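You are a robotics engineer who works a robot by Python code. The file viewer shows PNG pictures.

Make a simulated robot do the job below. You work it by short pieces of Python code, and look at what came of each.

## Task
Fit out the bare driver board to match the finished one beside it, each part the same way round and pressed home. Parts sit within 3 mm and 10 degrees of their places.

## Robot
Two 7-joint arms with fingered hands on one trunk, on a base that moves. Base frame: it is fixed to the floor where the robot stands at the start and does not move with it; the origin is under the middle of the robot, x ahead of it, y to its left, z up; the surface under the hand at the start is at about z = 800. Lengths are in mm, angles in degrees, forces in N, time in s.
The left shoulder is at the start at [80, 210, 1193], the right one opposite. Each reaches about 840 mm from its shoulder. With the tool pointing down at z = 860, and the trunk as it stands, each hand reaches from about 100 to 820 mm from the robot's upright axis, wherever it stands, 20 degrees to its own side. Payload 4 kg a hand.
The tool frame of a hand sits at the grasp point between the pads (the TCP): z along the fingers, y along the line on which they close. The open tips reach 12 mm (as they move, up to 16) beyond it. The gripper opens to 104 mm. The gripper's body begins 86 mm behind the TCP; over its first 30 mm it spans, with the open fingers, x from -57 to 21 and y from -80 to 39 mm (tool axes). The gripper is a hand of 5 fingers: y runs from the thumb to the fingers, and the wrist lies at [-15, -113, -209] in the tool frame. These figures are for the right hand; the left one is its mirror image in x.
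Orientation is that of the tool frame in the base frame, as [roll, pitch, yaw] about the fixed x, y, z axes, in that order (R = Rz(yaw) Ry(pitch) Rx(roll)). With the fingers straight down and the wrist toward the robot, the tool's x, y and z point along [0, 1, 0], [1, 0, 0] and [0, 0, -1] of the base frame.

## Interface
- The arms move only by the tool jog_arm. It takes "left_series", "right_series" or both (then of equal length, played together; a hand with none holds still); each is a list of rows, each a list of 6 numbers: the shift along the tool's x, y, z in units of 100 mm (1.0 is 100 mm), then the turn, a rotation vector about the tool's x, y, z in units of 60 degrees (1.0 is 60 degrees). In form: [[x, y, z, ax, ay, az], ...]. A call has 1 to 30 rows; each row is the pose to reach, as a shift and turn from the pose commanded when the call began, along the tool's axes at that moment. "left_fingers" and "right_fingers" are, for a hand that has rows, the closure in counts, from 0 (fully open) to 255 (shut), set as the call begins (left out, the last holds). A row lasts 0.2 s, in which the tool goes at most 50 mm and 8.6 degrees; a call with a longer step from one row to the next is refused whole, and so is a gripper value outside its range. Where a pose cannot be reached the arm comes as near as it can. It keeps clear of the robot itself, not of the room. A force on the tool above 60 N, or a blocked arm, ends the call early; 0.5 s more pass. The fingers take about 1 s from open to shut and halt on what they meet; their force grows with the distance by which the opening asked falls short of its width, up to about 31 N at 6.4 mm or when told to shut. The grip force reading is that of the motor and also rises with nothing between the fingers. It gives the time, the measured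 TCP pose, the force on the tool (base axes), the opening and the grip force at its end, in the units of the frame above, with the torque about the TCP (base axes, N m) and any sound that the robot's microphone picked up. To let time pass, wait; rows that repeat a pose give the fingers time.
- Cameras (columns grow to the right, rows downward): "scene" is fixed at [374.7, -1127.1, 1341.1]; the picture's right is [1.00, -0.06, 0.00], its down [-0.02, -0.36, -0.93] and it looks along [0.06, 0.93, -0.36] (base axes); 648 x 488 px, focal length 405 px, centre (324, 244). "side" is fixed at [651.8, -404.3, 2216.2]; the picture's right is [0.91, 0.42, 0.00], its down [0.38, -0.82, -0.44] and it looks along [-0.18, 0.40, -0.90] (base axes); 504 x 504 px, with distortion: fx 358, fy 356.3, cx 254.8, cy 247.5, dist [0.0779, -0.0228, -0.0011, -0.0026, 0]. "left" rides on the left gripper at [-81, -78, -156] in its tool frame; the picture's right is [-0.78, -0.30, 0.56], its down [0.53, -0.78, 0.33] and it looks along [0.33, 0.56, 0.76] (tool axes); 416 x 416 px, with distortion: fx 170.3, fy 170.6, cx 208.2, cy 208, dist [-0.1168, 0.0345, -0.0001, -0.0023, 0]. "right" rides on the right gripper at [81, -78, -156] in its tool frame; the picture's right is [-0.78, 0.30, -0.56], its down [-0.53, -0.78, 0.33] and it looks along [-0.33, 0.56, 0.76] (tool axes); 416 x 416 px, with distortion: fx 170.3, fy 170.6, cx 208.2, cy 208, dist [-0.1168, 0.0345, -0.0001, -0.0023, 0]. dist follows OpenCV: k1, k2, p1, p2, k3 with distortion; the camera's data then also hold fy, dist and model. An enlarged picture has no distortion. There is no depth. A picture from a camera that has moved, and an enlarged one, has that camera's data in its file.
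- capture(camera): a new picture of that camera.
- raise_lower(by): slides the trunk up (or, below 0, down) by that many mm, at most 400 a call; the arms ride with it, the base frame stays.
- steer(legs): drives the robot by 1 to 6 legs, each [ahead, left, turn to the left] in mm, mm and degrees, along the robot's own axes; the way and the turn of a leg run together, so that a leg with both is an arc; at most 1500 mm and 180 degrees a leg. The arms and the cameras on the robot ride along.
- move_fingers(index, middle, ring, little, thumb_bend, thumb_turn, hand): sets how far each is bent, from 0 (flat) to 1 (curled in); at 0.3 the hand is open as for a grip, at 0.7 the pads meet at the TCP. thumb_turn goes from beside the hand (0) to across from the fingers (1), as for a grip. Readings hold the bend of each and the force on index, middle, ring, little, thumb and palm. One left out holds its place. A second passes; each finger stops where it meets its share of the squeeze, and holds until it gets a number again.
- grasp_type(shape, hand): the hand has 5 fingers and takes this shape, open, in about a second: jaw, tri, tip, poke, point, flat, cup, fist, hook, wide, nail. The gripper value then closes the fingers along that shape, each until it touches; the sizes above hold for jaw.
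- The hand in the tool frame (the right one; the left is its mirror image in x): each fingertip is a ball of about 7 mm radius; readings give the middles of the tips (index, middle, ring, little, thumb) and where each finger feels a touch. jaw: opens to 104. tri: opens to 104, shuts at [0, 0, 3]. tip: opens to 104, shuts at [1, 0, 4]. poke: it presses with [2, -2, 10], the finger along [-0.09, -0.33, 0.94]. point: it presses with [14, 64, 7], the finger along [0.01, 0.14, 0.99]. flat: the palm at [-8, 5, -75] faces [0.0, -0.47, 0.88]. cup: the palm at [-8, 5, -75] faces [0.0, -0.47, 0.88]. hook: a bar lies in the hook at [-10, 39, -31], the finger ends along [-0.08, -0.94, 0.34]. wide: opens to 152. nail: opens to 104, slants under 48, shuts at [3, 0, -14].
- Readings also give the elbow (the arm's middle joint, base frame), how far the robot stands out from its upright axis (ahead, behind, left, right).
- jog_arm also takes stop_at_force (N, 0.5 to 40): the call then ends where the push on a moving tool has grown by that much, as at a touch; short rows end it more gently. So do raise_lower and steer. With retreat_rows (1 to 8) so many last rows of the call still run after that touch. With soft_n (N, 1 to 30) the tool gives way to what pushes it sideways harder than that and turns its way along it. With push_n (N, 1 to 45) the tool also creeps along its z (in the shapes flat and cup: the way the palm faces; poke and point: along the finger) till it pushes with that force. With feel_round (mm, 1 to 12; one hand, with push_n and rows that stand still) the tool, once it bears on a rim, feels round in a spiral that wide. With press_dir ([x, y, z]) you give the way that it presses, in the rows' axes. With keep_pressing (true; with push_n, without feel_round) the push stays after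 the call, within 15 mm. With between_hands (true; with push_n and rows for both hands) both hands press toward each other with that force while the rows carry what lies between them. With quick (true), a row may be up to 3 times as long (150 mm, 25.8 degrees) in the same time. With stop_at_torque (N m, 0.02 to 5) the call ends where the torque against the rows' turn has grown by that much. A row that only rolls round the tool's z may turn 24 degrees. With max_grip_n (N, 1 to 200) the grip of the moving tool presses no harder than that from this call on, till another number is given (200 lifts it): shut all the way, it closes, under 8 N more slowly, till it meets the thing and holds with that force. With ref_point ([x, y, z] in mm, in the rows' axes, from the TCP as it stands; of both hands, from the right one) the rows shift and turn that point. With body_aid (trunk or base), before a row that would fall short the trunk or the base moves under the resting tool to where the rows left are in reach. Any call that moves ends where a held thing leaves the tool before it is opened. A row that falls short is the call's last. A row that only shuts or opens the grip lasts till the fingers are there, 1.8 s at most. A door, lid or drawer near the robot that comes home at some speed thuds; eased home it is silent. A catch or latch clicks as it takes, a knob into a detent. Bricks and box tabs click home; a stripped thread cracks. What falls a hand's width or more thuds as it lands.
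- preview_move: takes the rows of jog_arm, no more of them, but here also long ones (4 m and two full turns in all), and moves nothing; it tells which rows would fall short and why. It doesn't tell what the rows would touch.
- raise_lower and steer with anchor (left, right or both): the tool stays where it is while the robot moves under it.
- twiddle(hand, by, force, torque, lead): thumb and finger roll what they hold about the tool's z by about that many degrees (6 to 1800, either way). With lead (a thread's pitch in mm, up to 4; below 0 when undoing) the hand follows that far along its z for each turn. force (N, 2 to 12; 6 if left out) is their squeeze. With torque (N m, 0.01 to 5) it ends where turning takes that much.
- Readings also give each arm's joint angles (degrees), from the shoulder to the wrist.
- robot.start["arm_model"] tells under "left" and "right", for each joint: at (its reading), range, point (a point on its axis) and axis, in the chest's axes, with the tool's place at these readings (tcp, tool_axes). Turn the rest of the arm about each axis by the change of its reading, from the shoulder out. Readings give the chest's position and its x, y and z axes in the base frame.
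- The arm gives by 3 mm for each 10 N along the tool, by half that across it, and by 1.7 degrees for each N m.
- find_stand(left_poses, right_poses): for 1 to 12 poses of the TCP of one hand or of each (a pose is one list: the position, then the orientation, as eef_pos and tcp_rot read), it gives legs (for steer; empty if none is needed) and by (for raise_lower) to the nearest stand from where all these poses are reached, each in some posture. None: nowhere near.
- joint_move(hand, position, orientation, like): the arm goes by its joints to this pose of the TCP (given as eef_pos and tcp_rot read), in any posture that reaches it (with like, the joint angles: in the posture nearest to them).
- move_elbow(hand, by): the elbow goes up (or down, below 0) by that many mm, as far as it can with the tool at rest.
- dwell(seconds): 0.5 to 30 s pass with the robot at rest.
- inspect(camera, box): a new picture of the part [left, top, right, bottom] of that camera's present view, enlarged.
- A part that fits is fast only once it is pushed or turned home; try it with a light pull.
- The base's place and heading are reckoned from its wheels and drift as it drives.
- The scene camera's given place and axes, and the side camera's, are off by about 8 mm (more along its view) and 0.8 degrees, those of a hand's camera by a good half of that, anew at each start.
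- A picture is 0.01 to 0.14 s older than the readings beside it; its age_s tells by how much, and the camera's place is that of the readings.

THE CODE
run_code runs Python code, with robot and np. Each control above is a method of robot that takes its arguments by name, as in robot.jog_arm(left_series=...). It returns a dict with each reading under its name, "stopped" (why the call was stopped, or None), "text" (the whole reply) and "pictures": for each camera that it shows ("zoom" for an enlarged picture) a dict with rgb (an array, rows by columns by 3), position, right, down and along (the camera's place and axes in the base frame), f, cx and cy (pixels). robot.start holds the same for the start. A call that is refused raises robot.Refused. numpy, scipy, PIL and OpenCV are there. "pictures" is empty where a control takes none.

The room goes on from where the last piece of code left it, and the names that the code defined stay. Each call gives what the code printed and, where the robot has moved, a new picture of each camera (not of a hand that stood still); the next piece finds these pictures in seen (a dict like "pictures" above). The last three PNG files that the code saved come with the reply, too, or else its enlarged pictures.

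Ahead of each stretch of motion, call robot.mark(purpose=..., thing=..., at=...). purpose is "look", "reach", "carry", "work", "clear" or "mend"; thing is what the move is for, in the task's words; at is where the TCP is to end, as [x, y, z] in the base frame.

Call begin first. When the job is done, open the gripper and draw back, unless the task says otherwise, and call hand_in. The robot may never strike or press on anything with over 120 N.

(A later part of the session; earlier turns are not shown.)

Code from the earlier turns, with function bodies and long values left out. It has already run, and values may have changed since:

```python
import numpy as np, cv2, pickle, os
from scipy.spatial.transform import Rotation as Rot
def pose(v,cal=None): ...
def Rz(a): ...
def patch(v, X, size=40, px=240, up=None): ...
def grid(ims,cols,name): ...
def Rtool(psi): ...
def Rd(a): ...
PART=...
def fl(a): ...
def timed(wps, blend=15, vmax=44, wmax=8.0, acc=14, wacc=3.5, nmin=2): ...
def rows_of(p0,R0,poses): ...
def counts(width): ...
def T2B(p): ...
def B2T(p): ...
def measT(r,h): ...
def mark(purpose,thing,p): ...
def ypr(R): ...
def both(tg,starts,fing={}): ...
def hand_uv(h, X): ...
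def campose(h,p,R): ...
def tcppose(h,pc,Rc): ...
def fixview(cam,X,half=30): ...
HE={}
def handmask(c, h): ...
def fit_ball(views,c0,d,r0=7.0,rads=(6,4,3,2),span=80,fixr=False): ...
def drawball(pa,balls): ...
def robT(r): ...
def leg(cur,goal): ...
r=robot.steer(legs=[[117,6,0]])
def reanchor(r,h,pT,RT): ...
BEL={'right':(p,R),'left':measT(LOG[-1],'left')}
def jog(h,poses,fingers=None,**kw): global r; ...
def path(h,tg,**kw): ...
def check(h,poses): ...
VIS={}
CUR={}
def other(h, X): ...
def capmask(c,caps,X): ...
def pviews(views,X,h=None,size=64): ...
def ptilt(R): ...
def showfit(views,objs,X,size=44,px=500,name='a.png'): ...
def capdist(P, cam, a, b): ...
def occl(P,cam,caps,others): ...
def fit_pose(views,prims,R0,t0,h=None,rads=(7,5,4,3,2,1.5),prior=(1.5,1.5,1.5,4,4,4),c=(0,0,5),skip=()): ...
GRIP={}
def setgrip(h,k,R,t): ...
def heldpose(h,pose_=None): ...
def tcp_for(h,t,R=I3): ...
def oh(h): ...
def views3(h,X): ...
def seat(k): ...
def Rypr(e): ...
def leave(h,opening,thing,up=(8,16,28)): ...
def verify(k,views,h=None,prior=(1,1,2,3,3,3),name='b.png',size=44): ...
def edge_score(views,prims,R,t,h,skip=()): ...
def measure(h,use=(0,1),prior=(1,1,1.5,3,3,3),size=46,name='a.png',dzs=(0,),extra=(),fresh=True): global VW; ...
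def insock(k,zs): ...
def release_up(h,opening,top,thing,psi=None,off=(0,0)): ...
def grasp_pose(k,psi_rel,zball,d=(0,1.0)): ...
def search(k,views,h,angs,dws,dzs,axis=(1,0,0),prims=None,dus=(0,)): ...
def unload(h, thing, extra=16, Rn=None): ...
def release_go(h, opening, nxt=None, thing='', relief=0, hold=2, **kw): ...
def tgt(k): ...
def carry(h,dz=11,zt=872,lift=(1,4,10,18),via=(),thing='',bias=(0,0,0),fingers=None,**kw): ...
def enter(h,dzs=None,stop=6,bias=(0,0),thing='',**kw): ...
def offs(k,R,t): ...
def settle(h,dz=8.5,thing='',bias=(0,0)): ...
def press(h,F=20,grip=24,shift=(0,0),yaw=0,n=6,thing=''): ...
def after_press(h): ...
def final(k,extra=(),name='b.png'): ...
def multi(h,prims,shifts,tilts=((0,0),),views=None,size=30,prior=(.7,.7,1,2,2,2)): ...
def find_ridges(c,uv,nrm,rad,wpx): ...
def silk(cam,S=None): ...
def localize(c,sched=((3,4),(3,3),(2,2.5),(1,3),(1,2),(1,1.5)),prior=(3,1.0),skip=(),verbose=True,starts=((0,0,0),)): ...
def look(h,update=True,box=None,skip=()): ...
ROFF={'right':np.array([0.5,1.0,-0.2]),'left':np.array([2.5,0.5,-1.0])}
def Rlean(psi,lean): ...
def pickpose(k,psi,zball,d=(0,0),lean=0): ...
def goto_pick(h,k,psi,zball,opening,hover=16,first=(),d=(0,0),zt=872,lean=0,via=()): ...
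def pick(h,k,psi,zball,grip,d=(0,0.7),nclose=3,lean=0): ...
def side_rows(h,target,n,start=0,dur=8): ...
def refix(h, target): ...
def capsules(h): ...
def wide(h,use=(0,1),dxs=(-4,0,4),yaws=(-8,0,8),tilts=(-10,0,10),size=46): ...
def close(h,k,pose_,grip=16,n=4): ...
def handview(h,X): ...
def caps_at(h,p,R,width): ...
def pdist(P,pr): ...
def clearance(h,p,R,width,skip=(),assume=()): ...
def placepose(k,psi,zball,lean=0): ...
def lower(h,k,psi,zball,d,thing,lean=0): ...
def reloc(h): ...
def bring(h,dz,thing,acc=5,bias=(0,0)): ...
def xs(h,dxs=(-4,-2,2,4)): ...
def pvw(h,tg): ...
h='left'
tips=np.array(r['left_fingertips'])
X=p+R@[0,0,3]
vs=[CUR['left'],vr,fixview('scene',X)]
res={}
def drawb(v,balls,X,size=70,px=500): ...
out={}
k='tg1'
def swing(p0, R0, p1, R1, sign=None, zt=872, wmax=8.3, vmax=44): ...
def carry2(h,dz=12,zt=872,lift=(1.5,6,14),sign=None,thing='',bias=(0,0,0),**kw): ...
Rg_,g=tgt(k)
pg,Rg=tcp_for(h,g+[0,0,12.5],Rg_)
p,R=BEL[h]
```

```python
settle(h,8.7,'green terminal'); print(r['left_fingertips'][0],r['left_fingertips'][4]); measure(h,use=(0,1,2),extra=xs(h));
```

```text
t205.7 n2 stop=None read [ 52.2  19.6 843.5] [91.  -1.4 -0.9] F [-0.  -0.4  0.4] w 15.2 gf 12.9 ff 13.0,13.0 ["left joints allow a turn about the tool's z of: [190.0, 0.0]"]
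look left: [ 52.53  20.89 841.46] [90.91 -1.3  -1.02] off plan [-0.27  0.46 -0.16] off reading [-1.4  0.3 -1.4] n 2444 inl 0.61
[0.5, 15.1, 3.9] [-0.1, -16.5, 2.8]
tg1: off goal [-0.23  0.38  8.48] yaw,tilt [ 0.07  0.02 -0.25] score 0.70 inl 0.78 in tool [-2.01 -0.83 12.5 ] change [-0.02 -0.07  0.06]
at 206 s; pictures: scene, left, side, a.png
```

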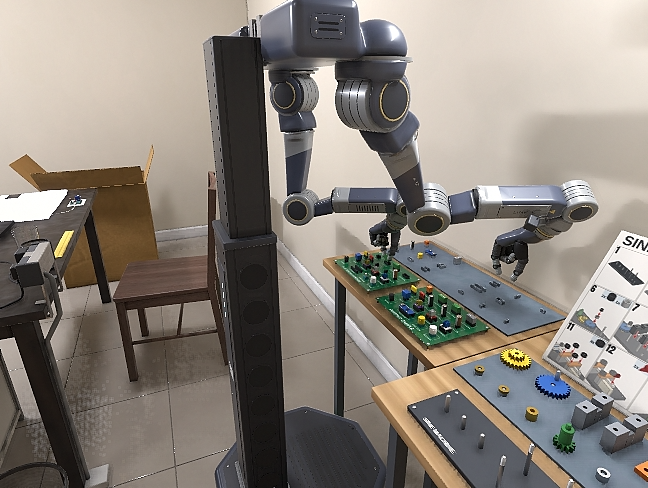

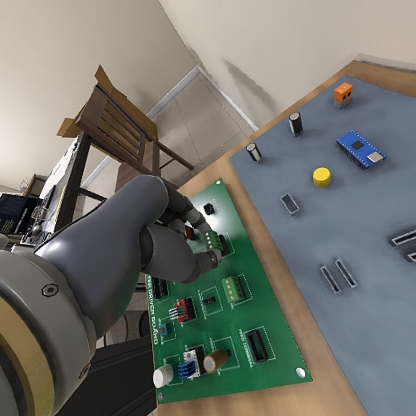

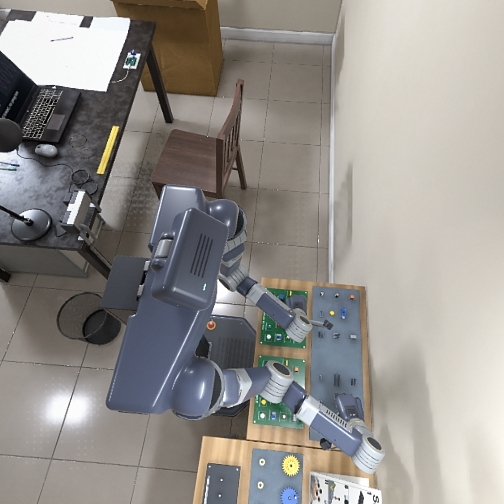

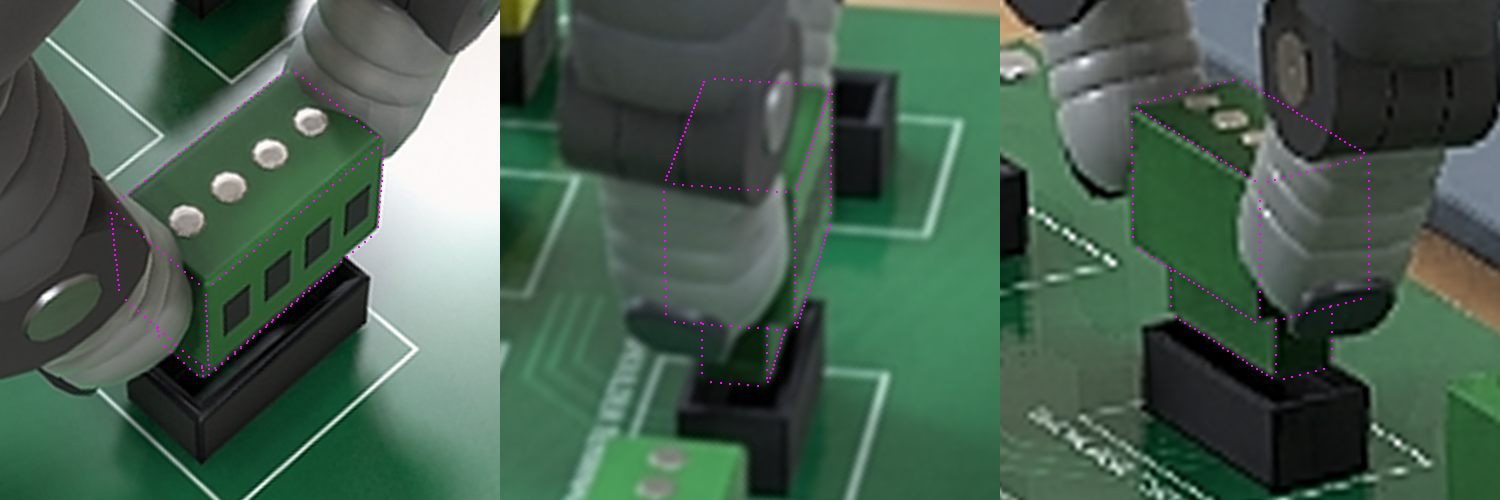

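```python
enter(h,dzs=[7.5,6,4.5,3.5],stop=5,thing='green terminal'); print(r['left_fingertips'][0],r['left_fingertips'][4]); measure(h,use=(0,1,2),extra=insock(k,(4,5,6)));
```

```text
t207.4 n4 stop=stopped in row 4 (left hand): the force on the tool changed by as much as was asked; the commanded pose now lies on the row's line, as far along as the tool got read [ 50.9  18.6 840.1] [91.1 -1.5 -0.6] F [0.4 0.1 1.4] w 15.2 gf 13.2 ff 13.4,13.3 ["left joints allow a turn about the tool's z of: [190.0, 0.0]", "stopped in row 4 (left hand): the force on the tool changed by as much as was asked; the commanded pose now lies on the row's line, as far along as the tool got"]
look left: [ 52.32  20.02 838.67] [90.89 -1.43 -0.74] off plan [-0.49 -0.5   2.18] off reading [-0.3  0.4 -0.8] n 2400 inl 0.61
[0.5, 15.1, 3.9] [-0.1, -16.5, 2.8]
tg1: off goal [-0.19 -0.35  6.32] yaw,tilt [ 0.07  0.05 -3.36] score 0.70 inl 0.85 in tool [-2.33 -0.71 11.86] change [-0.32  0.13 -0.64]
at 207 s; pictures: scene, side, a.png
```

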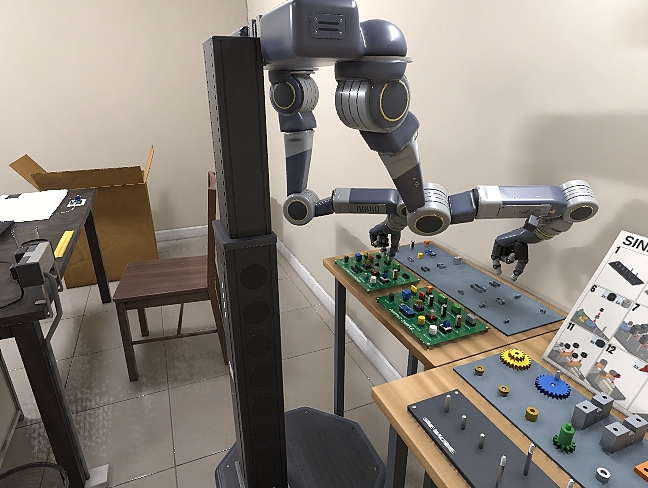

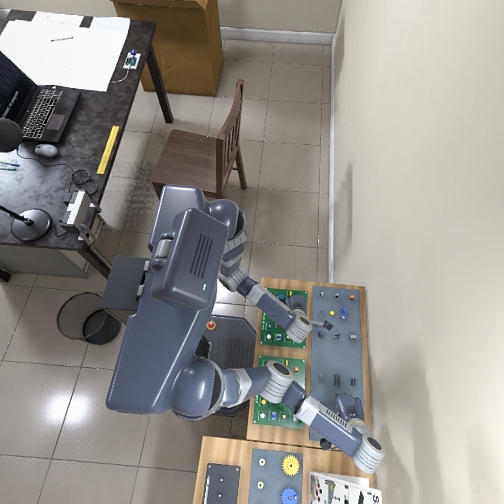

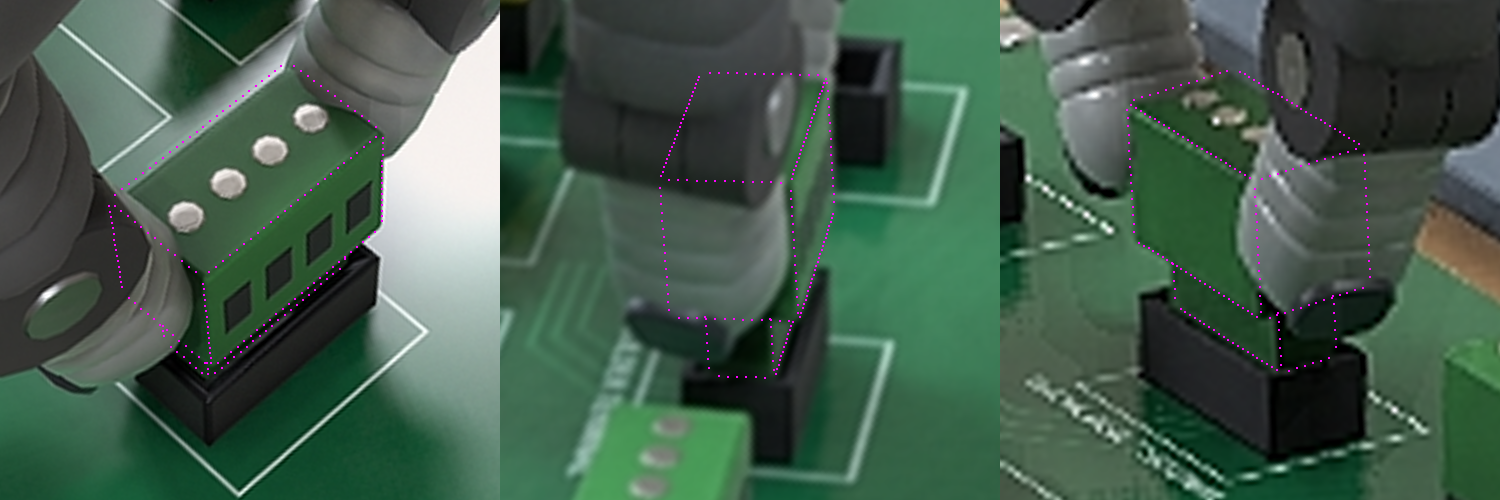

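```python
press(h,22,24,(0.6,0.5),0,n=7,thing='green terminal'); print(r['left_fingertips'][0],r['left_fingertips'][4],r['left_touch']); measure(h,use=(0,1,2),extra=insock(k,(-0.5,1,2,4,5.5)));
```

```text
t209.0 n7 stop=None read [ 52.2  17.7 831.5] [91.1 -1.6 -1. ] F [-3.6 -1.  19.8] w 15.3 gf 24.3 ff 26.8,27.5 ["left joints allow a turn about the tool's z of: [190.0, -110.0]", 'heard: snap']
look left: [ 53.2   19.79 830.57] [90.96 -1.5  -1.06] off plan [-0.21 -1.23 -8.09] off reading [-0.7  1.1 -0.3] n 2187 inl 0.61
[0.5, 15.1, 3.9] [0.2, -14.8, 2.7] [[0.0, 11.1, 4.2], None, None, None, [-0.1, -10.9, 3.1]]
tg1: off goal [ 0.17 -0.23  0.28] yaw,tilt [ 0.25 -0.33 -1.33] score 0.71 inl 0.83 in tool [-1.78 -0.31  9.82] change [ 0.55  0.4  -2.03]
at 209 s; pictures: scene, left, side, a.png
```

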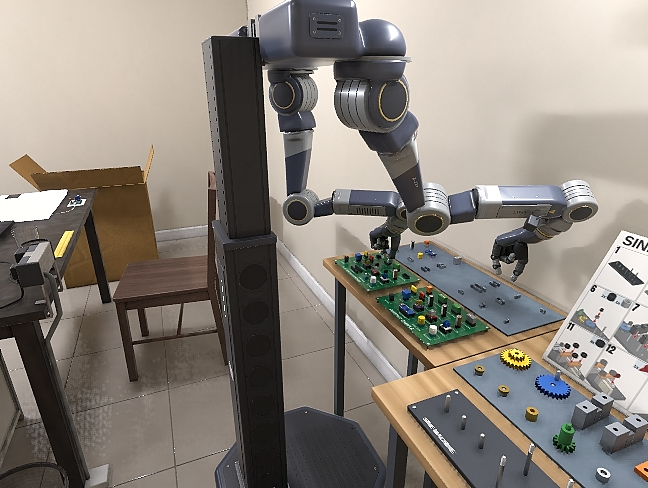

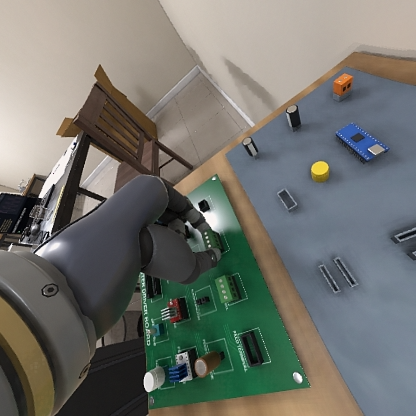

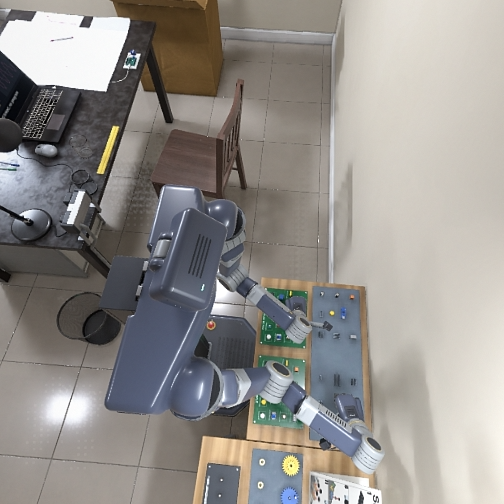

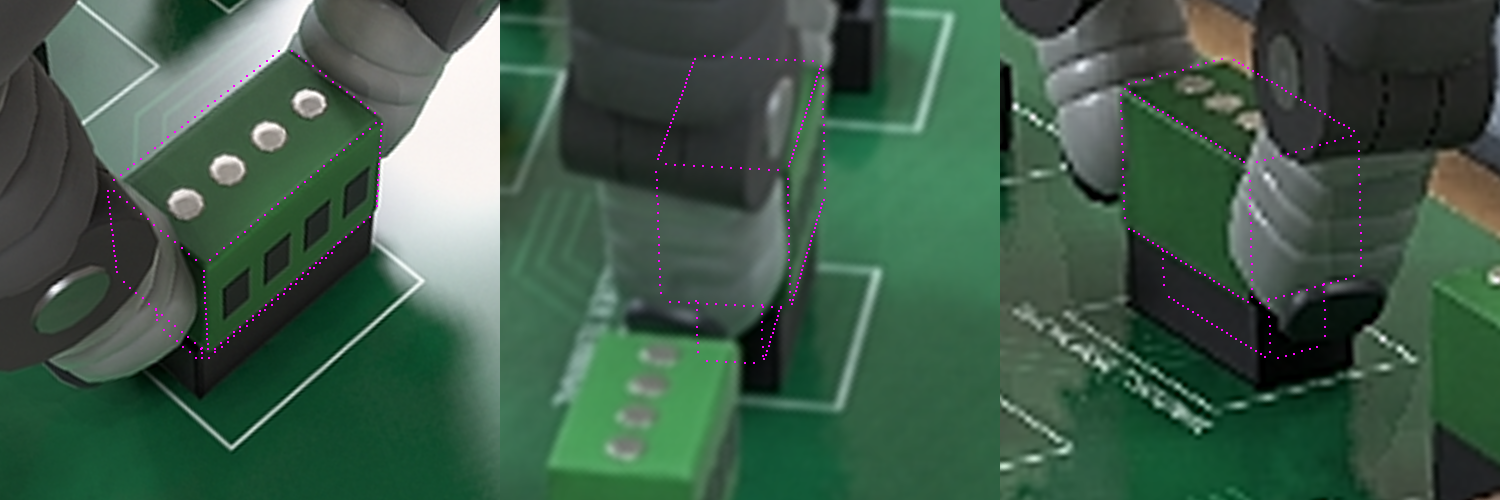

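```python
seat('tg1')
def release_go2(h,opening,k,psi,zball,thing,hover=18,hold=3,zt=872,sign=None,lean=0,ups=(4,12,24),then=None):
    B0=BEL[h]; rel=after_press(h); p,R=BEL[h]; first=[(p+[0,0,rel],R)]*hold+[(p+[0,0,rel+a],R) for a in ups]
    pg,Rg=pickpose(k,psi,zball,(0,0),lean); ps=first+swing(*first[-1],pg+[0,0,hover],Rg,sign,zt)
    try:
        check(h,ps)
        if then: 
            t=robot.preview_move(**{h+'_series':rows_of(*BEL[h],[first[-1]]+ps[8::4]+[ps[-1]]+[(np.array(t[:3],float),Rtool(t[3])) for t in then])})['text'].split('\n')[0]
            if not t.startswith('every row'): raise RuntimeError('then: '+t)
    except Exception: BEL[h]=B0; raise
    mark('reach',thing,ps[-1][0]); jog(h,ps,fingers=counts(opening)); look(h)
release_go2(h,32,'power',0,9,'power terminal',hover=19,zt=874,then=[(265,105,826,0),(265,105,872,0),(160,90,872,45),(55,75,860,92),(55,75,828,92)])
k='power'; g=PART[k]['t']; vs=[CUR[h],fixview('scene',g),reloc('right')]
verify(k,vs,h,name='a.png'); vs2=final('tg1')
s=PART[k]['goal']+[0,-270,6]; s2=PART['tg1']['goal']+[0,-270,6]
grid([patch(vs[0],g+[0,0,6],30,400),patch(vs[1],g+[0,0,6],30,400),patch(vs[2],g+[0,0,6],30,400),patch(vs[2],s,30,400),patch(vs[2],s2,36,400),patch(vs[2],s2+[0,270,0],36,400)],3,'c.png')
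```

```text
t213.4 n20 stop=None read [263.1 104.7 848.6] [0.2 0.2 0.3] F [ 0.5 -0.1 -0.9] w 31.1 gf 0.1 ff 0.0,0.0 ["left joints allow a turn about the tool's z of: [110.0, -120.0]"]
look left: [263.98 105.27 846.97] [-0.    0.03  0.  ] off plan [-1.02  0.27  1.27] off reading [-0.8 -0.5 -1. ] n 680 inl 0.66
power: moved [ 0.37  0.38 -0.19] yaw,tilt [-91.12   0.53  -1.08] inl 0.84 sd [0.06 0.06 0.09 0.31 0.36 0.33]
tg1: moved [ 0.28  0.32 -0.3 ] yaw,tilt [-0.49  0.73 -1.59] inl 0.77 sd [0.05 0.1  0.07 0.35 0.35 0.25]
at 213 s; pictures: scene, left, side, a.png, b.png, c.png
```

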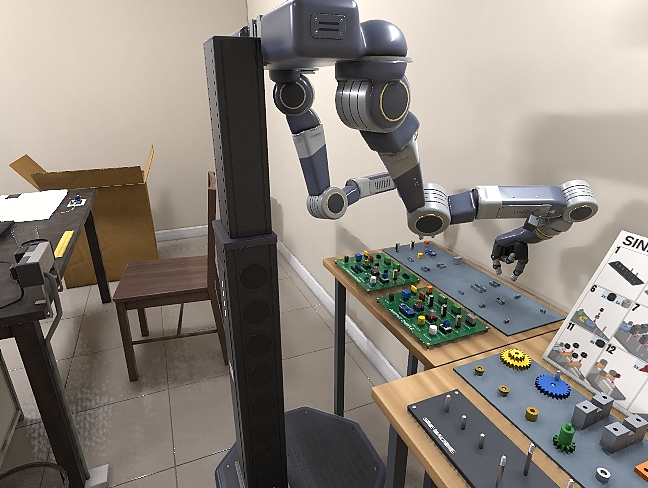

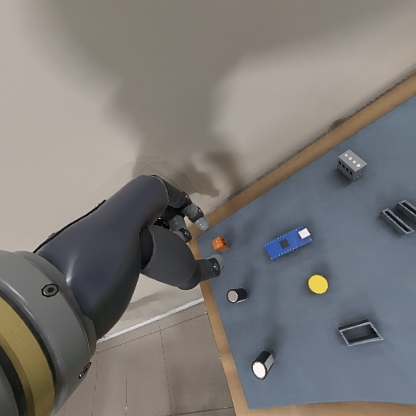

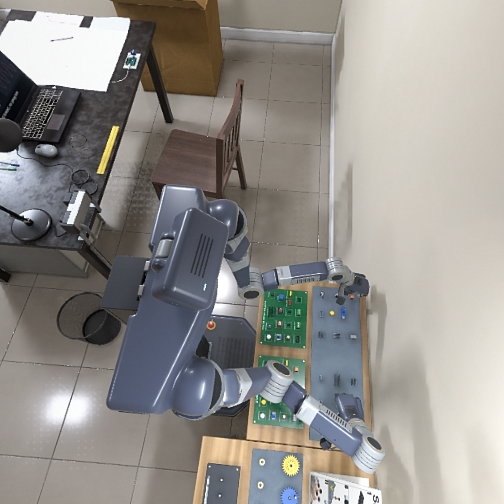

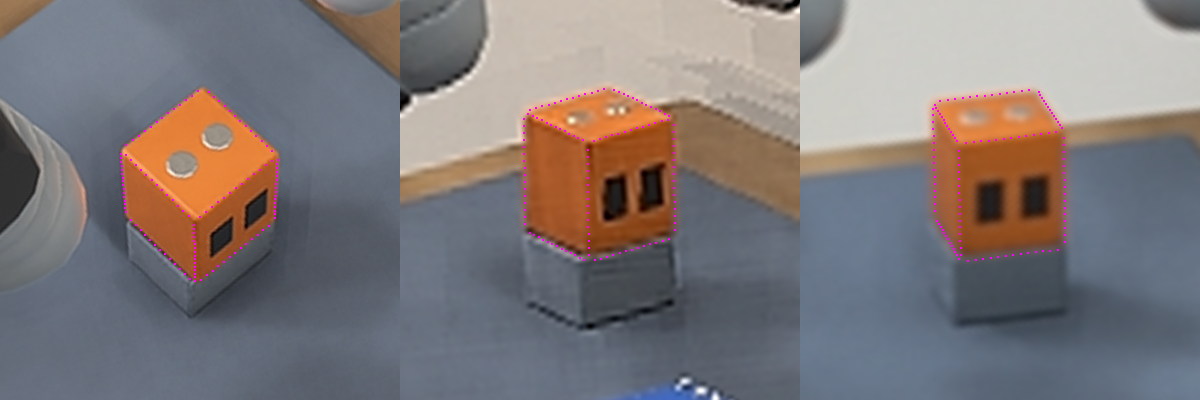

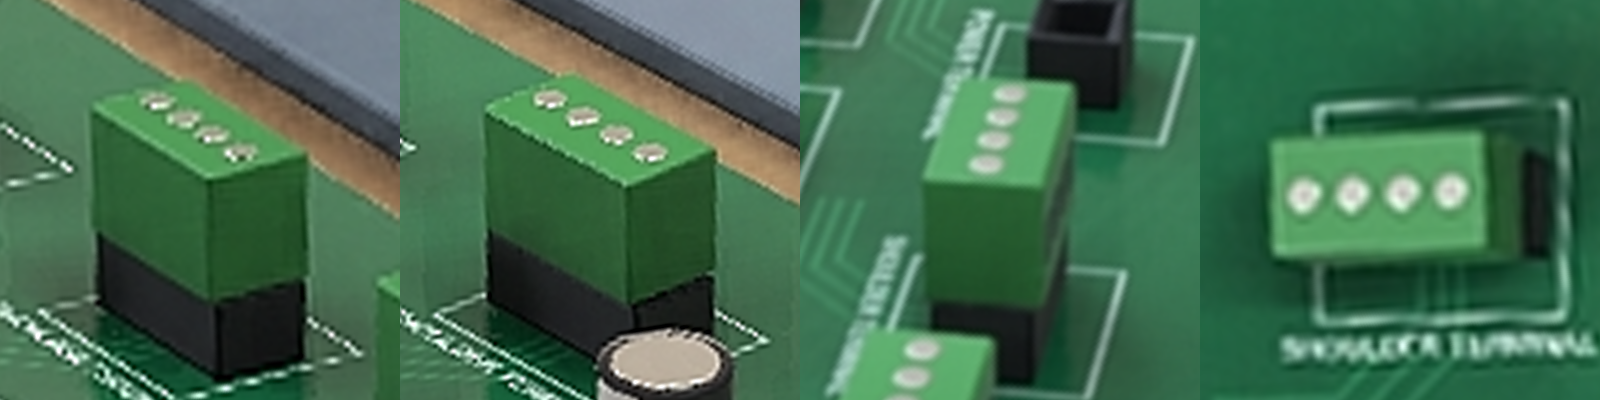

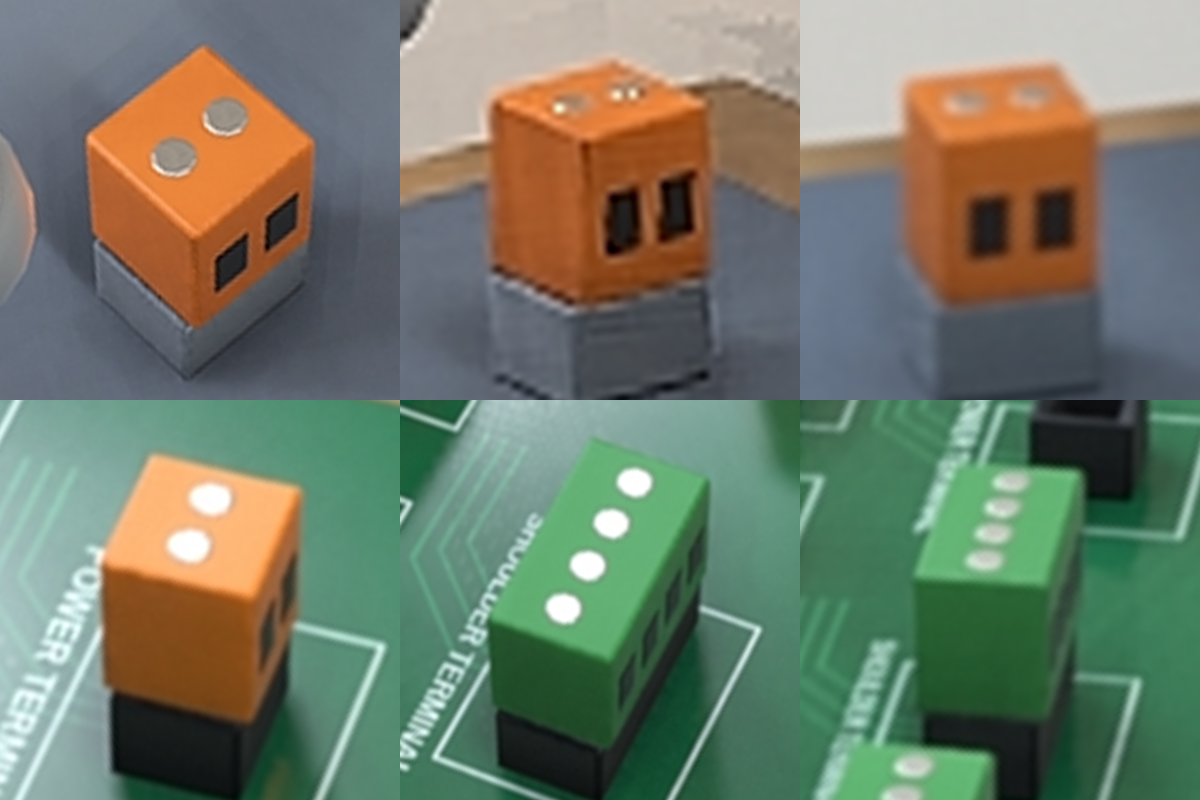

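```python
PART[k]['t']=np.array([265.25,105.2,814.3]); PART[k]['full']=PART[k]['prims']+[('box',0,0,-7,0,6,8.0)]
pg,Rg=lower(h,k,1,8.5,(0,1),'power terminal')
if np.linalg.norm(VIS[h][0]-pg)<2: 
    close(h,k,(pg,Rg),13); measure(h,use=(0,1,2))
```

```text
t214.8 n5 stop=None read [266.2 104.7 824.9] [1.  0.5 0.2] F [ 0.6  0.1 -0.4] w 31.1 gf 0.0 ff 0.0,0.1 ["left joints allow a turn about the tool's z of: [100.0, -110.0]"]
look left: [267.35 104.24 824.87] [ 0.91  0.25 -0.01] off plan [ 1.1  -0.98 -1.33] off reading [-0.6 -1.5  0.6] n 537 inl 0.61
part in tool [ 0.99 -2.04 10.58] [0.7, 22.2, 4.2] [0.1, -23.7, 3.5]
t216.1 n4 stop=None read [264.  104.6 827.2] [ 1.2 -0.1  0.1] F [-0.2  0.5 -0.1] w 4.7 gf 13.0 ff 5.0,4.8 ["left joints allow a turn about the tool's z of: [100.0, -120.0]"]
look left: [266.1  105.22 826.75] [ 0.88 -0.26 -0.16] off plan [-0.15  0.    0.55] off reading [ 0.4 -0.3  0.1] n 565 inl 0.64
[-1.7, 9.2, 4.3] [0.3, -13.5, 2.7] [[-1.2, 3.9, 5.1], None, None, None, [-0.7, -7.8, 3.1]]
power: off goal [209.79  30.56  -6.56] yaw,tilt [-90.34   1.21  -0.77] score 0.87 inl 0.87 in tool [ 0.39 -1.36 12.8 ] change [ 0.37 -0.46  0.36]
at 216 s; pictures: scene, left, side, a.png
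```

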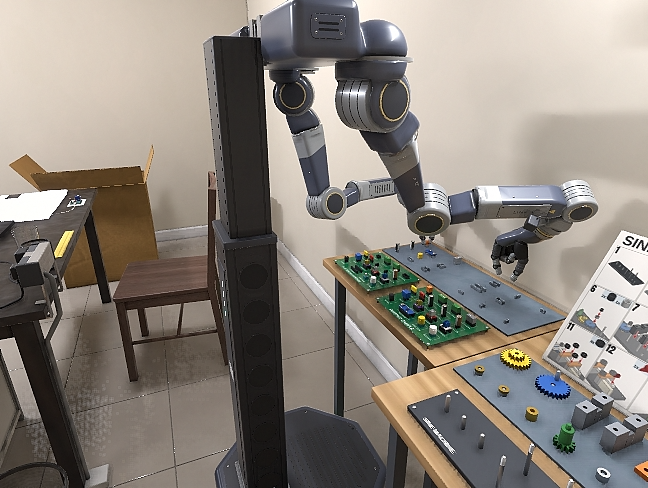

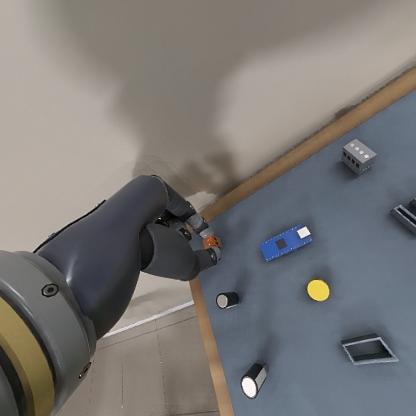

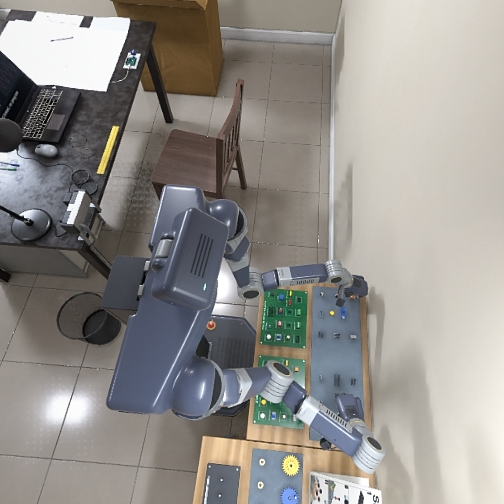

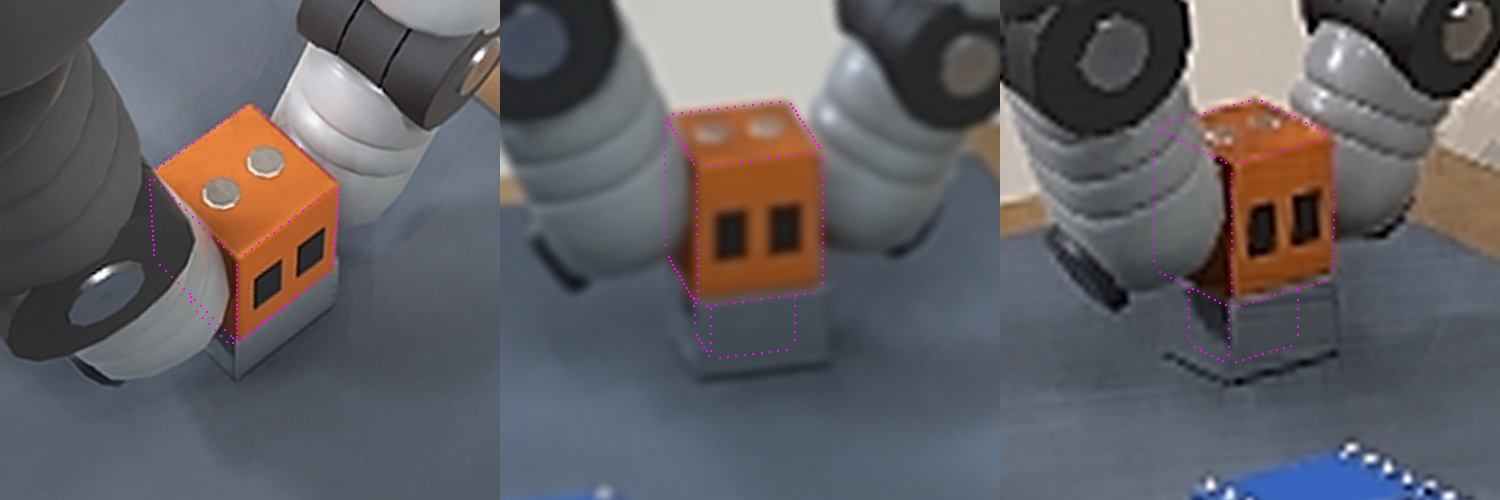

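```python
carry2(h,12.5,zt=876,lift=(0.5,2,7,15),sign=+1,thing='power terminal'); measure(h,use=(0,1,2),extra=xs(h));
```

```text
t220.1 n18 stop=None read [ 53.   75.8 845.2] [91.5  0.1 -1.6] F [ 1.1 -0.1 -0.4] w 4.3 gf 13.1 ff 13.0,12.9 ["left joints allow a turn about the tool's z of: [130.0, -140.0]"]
look left: [ 54.28  76.89 844.16] [91.32  0.23 -1.62] off plan [-0.78  0.41 -1.64] off reading [-0.4  0.1 -0.4] n 2029 inl 0.64
[-0.9, 9.7, 4.4] [0.2, -12.1, 2.3]
power: off goal [ 0.14  0.42 12.57] yaw,tilt [-2.76 -0.26 -2.35] score 0.80 inl 0.84 in tool [-0.51 -1.45 11.11] change [-0.91 -0.08 -1.69]
at 220 s; pictures: scene, left, side, a.png
```

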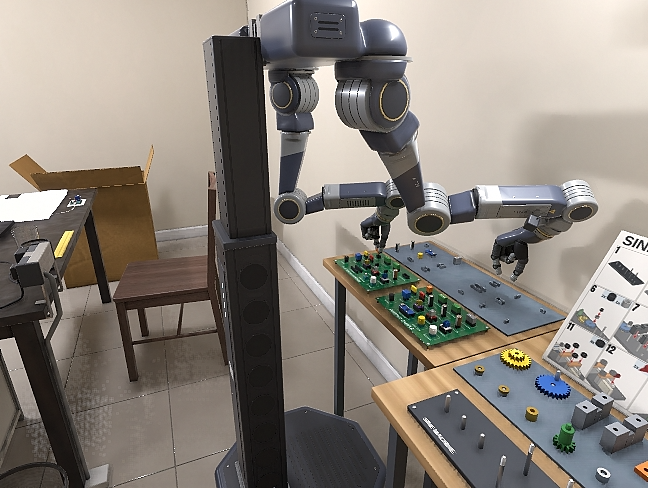

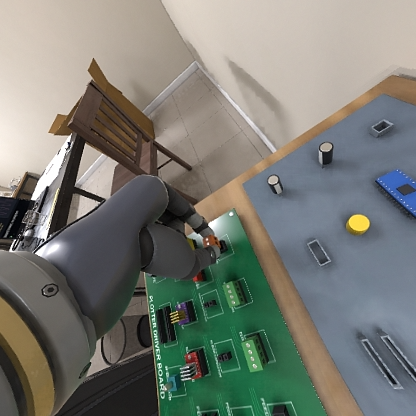

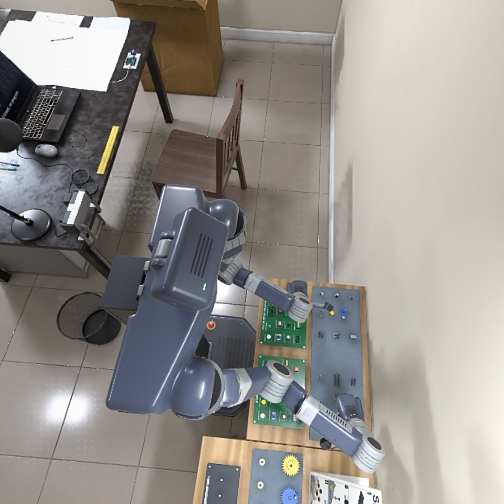

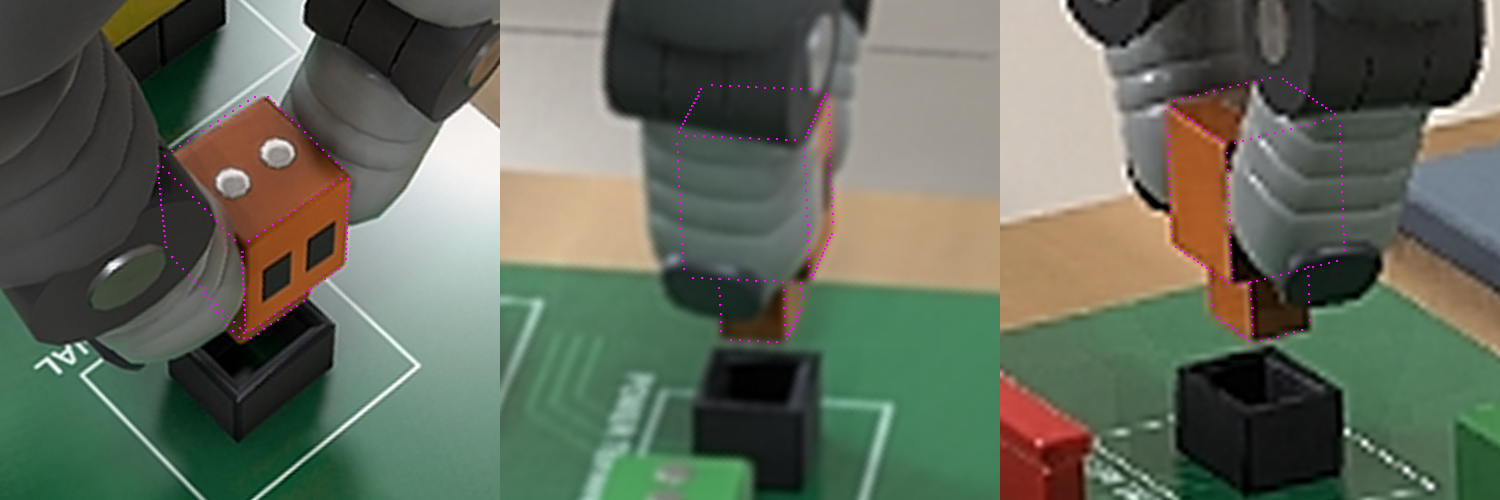

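```python
settle(h,8.7,'power terminal'); R,t=measure(h,use=(0,1,2),extra=xs(h))
if np.abs((t-PART[k]['goal'])[:2]).max()<1.2 and np.abs(ptilt(R)).max()<2:
    enter(h,dzs=[7.5,6,4.5,3.7],stop=6,thing='power terminal'); measure(h,use=(0,1,2),extra=insock(k,(4,5,6)))
```

```text
t221.0 n2 stop=None read [ 52.7  75.3 842.5] [94. -0.  1.] F [-1.1 -0.2  0. ] w 4.2 gf 12.4 ff 13.1,13.1 ["left joints allow a turn about the tool's z of: [130.0, -130.0]"]
look left: [ 55.1   76.03 842.17] [93.83  0.01  0.85] off plan [ 0.57 -0.37  1.85] off reading [ 0.7 -0.3  0.3] n 2048 inl 0.63
power: off goal [ 0.97 -0.39 10.46] yaw,tilt [ 2.45 -0.53 -0.11] score 0.71 inl 0.71 in tool [-0.94 -1.47 11.2 ] change [-0.43 -0.02  0.09]
at 221 s; pictures: scene, side, a.png
```

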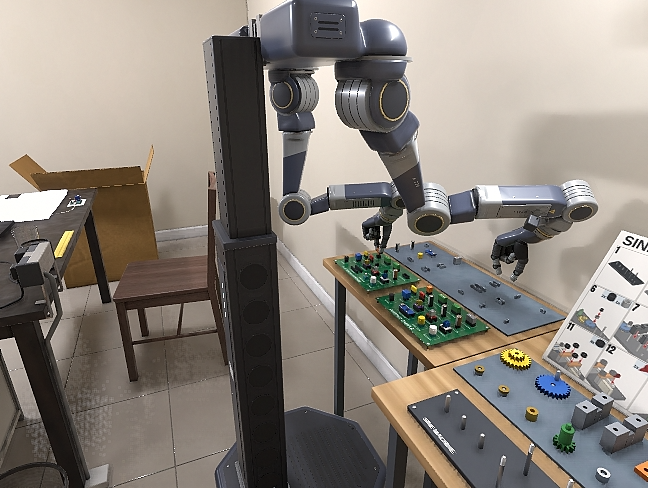

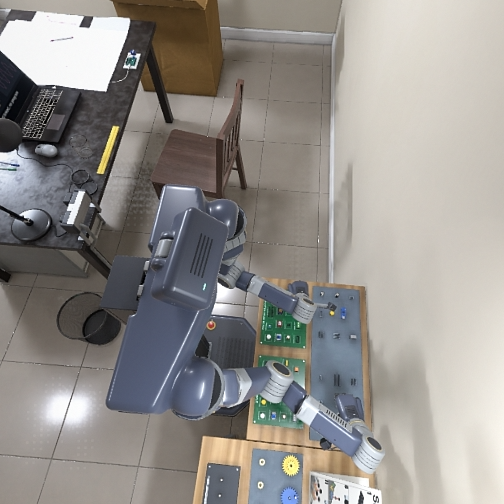

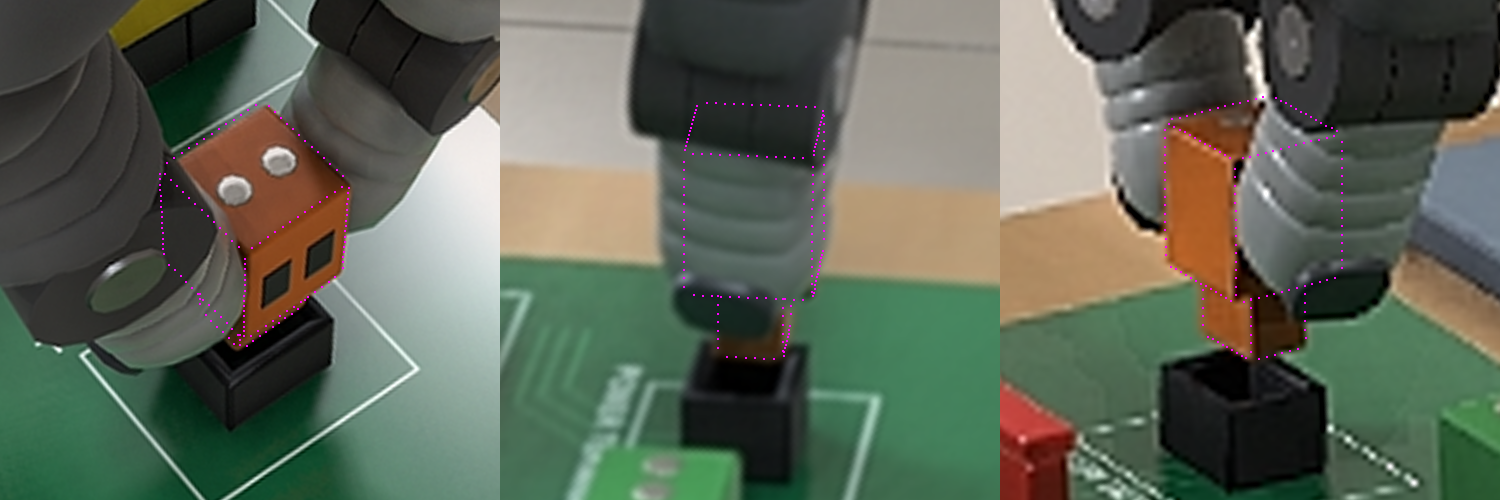

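```python
wide(h,use=(0,1,2),dxs=(-0.6,0,0.6),yaws=(-3,0,3),tilts=(-2,0,2),size=32);
```

```text
0.75 [ 0.98 -0.5  10.27] [ 3.3 -1.2  1.3]
0.75 [ 0.98 -0.48 10.28] [ 3.3 -1.1  1.2]
0.75 [ 0.98 -0.48 10.27] [ 3.2 -1.1  1.3]
in tool [-0.95 -1.58 11.39]
at 221 s; pictures: a.png
```

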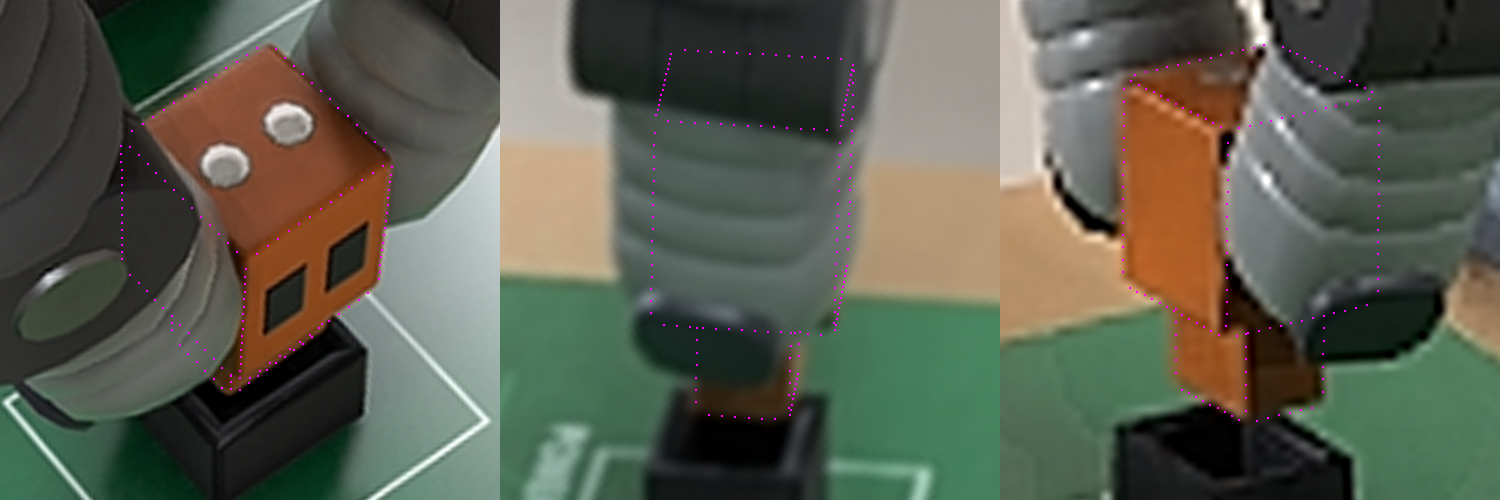

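```python
enter(h,dzs=[9.3,8.3,7.3,6,4.5,3.7],stop=6,thing='power terminal'); print(r['left_fingertips'][0],r['left_fingertips'][4]); measure(h,use=(0,1,2),extra=insock(k,(4,5,6)));
```

```text
t222.3 n6 stop=None read [ 52.7  74.6 838.5] [91.  -1.3 -0.4] F [ 0.9 -1.   4.5] w 4.3 gf 12.9 ff 13.8,13.9 ["left joints allow a turn about the tool's z of: [130.0, -140.0]"]
look left: [ 53.64  76.15 837.47] [90.83 -1.17 -0.58] off plan [-0.3  -0.19  1.86] off reading [-0.8  0.6 -0.4] n 1917 inl 0.62
[-0.9, 9.7, 4.4] [-0.8, -11.3, 3.2]
power: off goal [-0.22 -0.08  6.  ] yaw,tilt [ 0.41  0.03 -0.25] score 0.80 inl 0.88 in tool [-1.02 -1.48 10.95] change [-0.07  0.1  -0.45]
at 222 s; pictures: scene, left, side, a.png
```

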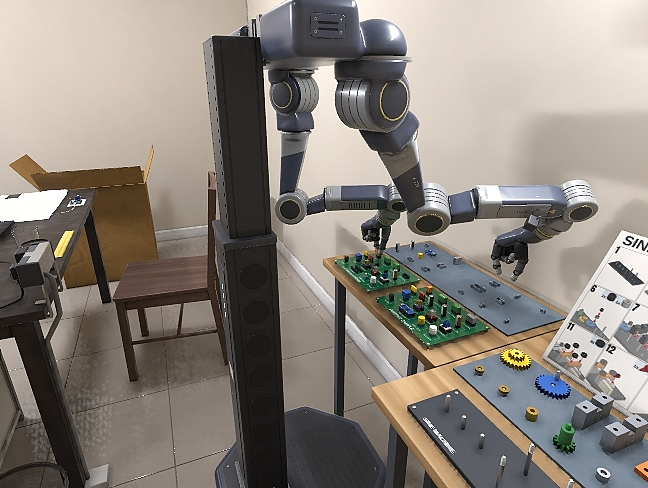

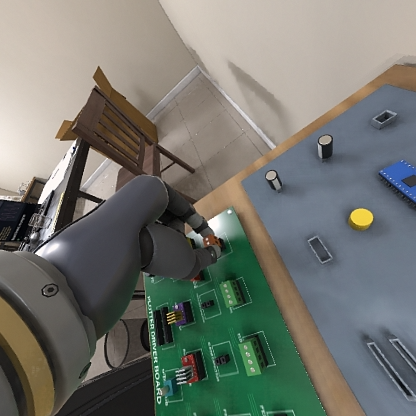

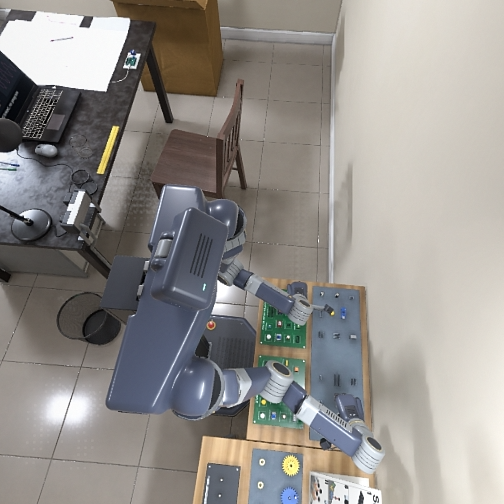

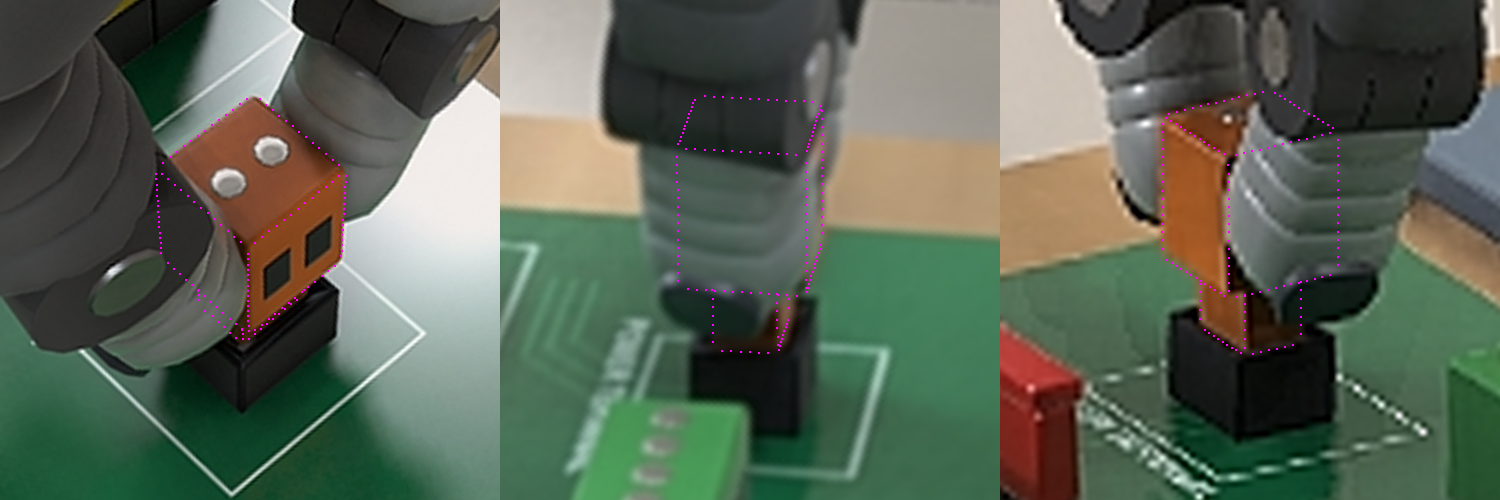

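```python
press(h,21,24,(-0.2,0.5),0,n=7,thing='power terminal'); print(r['left_fingertips'][0],r['left_fingertips'][4],r['left_touch']); measure(h,use=(0,1,2),extra=insock(k,(-0.5,1,2,4,5.5)));
```

```text
t223.9 n7 stop=None read [ 52.7  73.9 829.4] [91.  -1.5 -0.8] F [-0.8 -1.4 20.4] w 4.7 gf 23.7 ff 25.7,27.4 ["left joints allow a turn about the tool's z of: [130.0, -130.0]", 'heard: snap']
look left: [ 54.28  75.97 829.15] [90.82 -1.25 -0.95] off plan [ 0.54 -0.86 -6.47] off reading [-0.1  1.1  0.3] n 1711 inl 0.59
[-0.9, 9.7, 4.4] [0.0, -11.3, 2.3] [[-1.3, 5.0, 4.2], None, None, None, [0.2, -6.3, 2.2]]
power: off goal [-0.07 -0.07 -0.28] yaw,tilt [-0.35 -1.22  0.79] score 0.80 inl 0.90 in tool [-0.49 -1.25  8.91] change [ 0.53  0.22 -2.04]
at 224 s; pictures: scene, left, side, a.png
```

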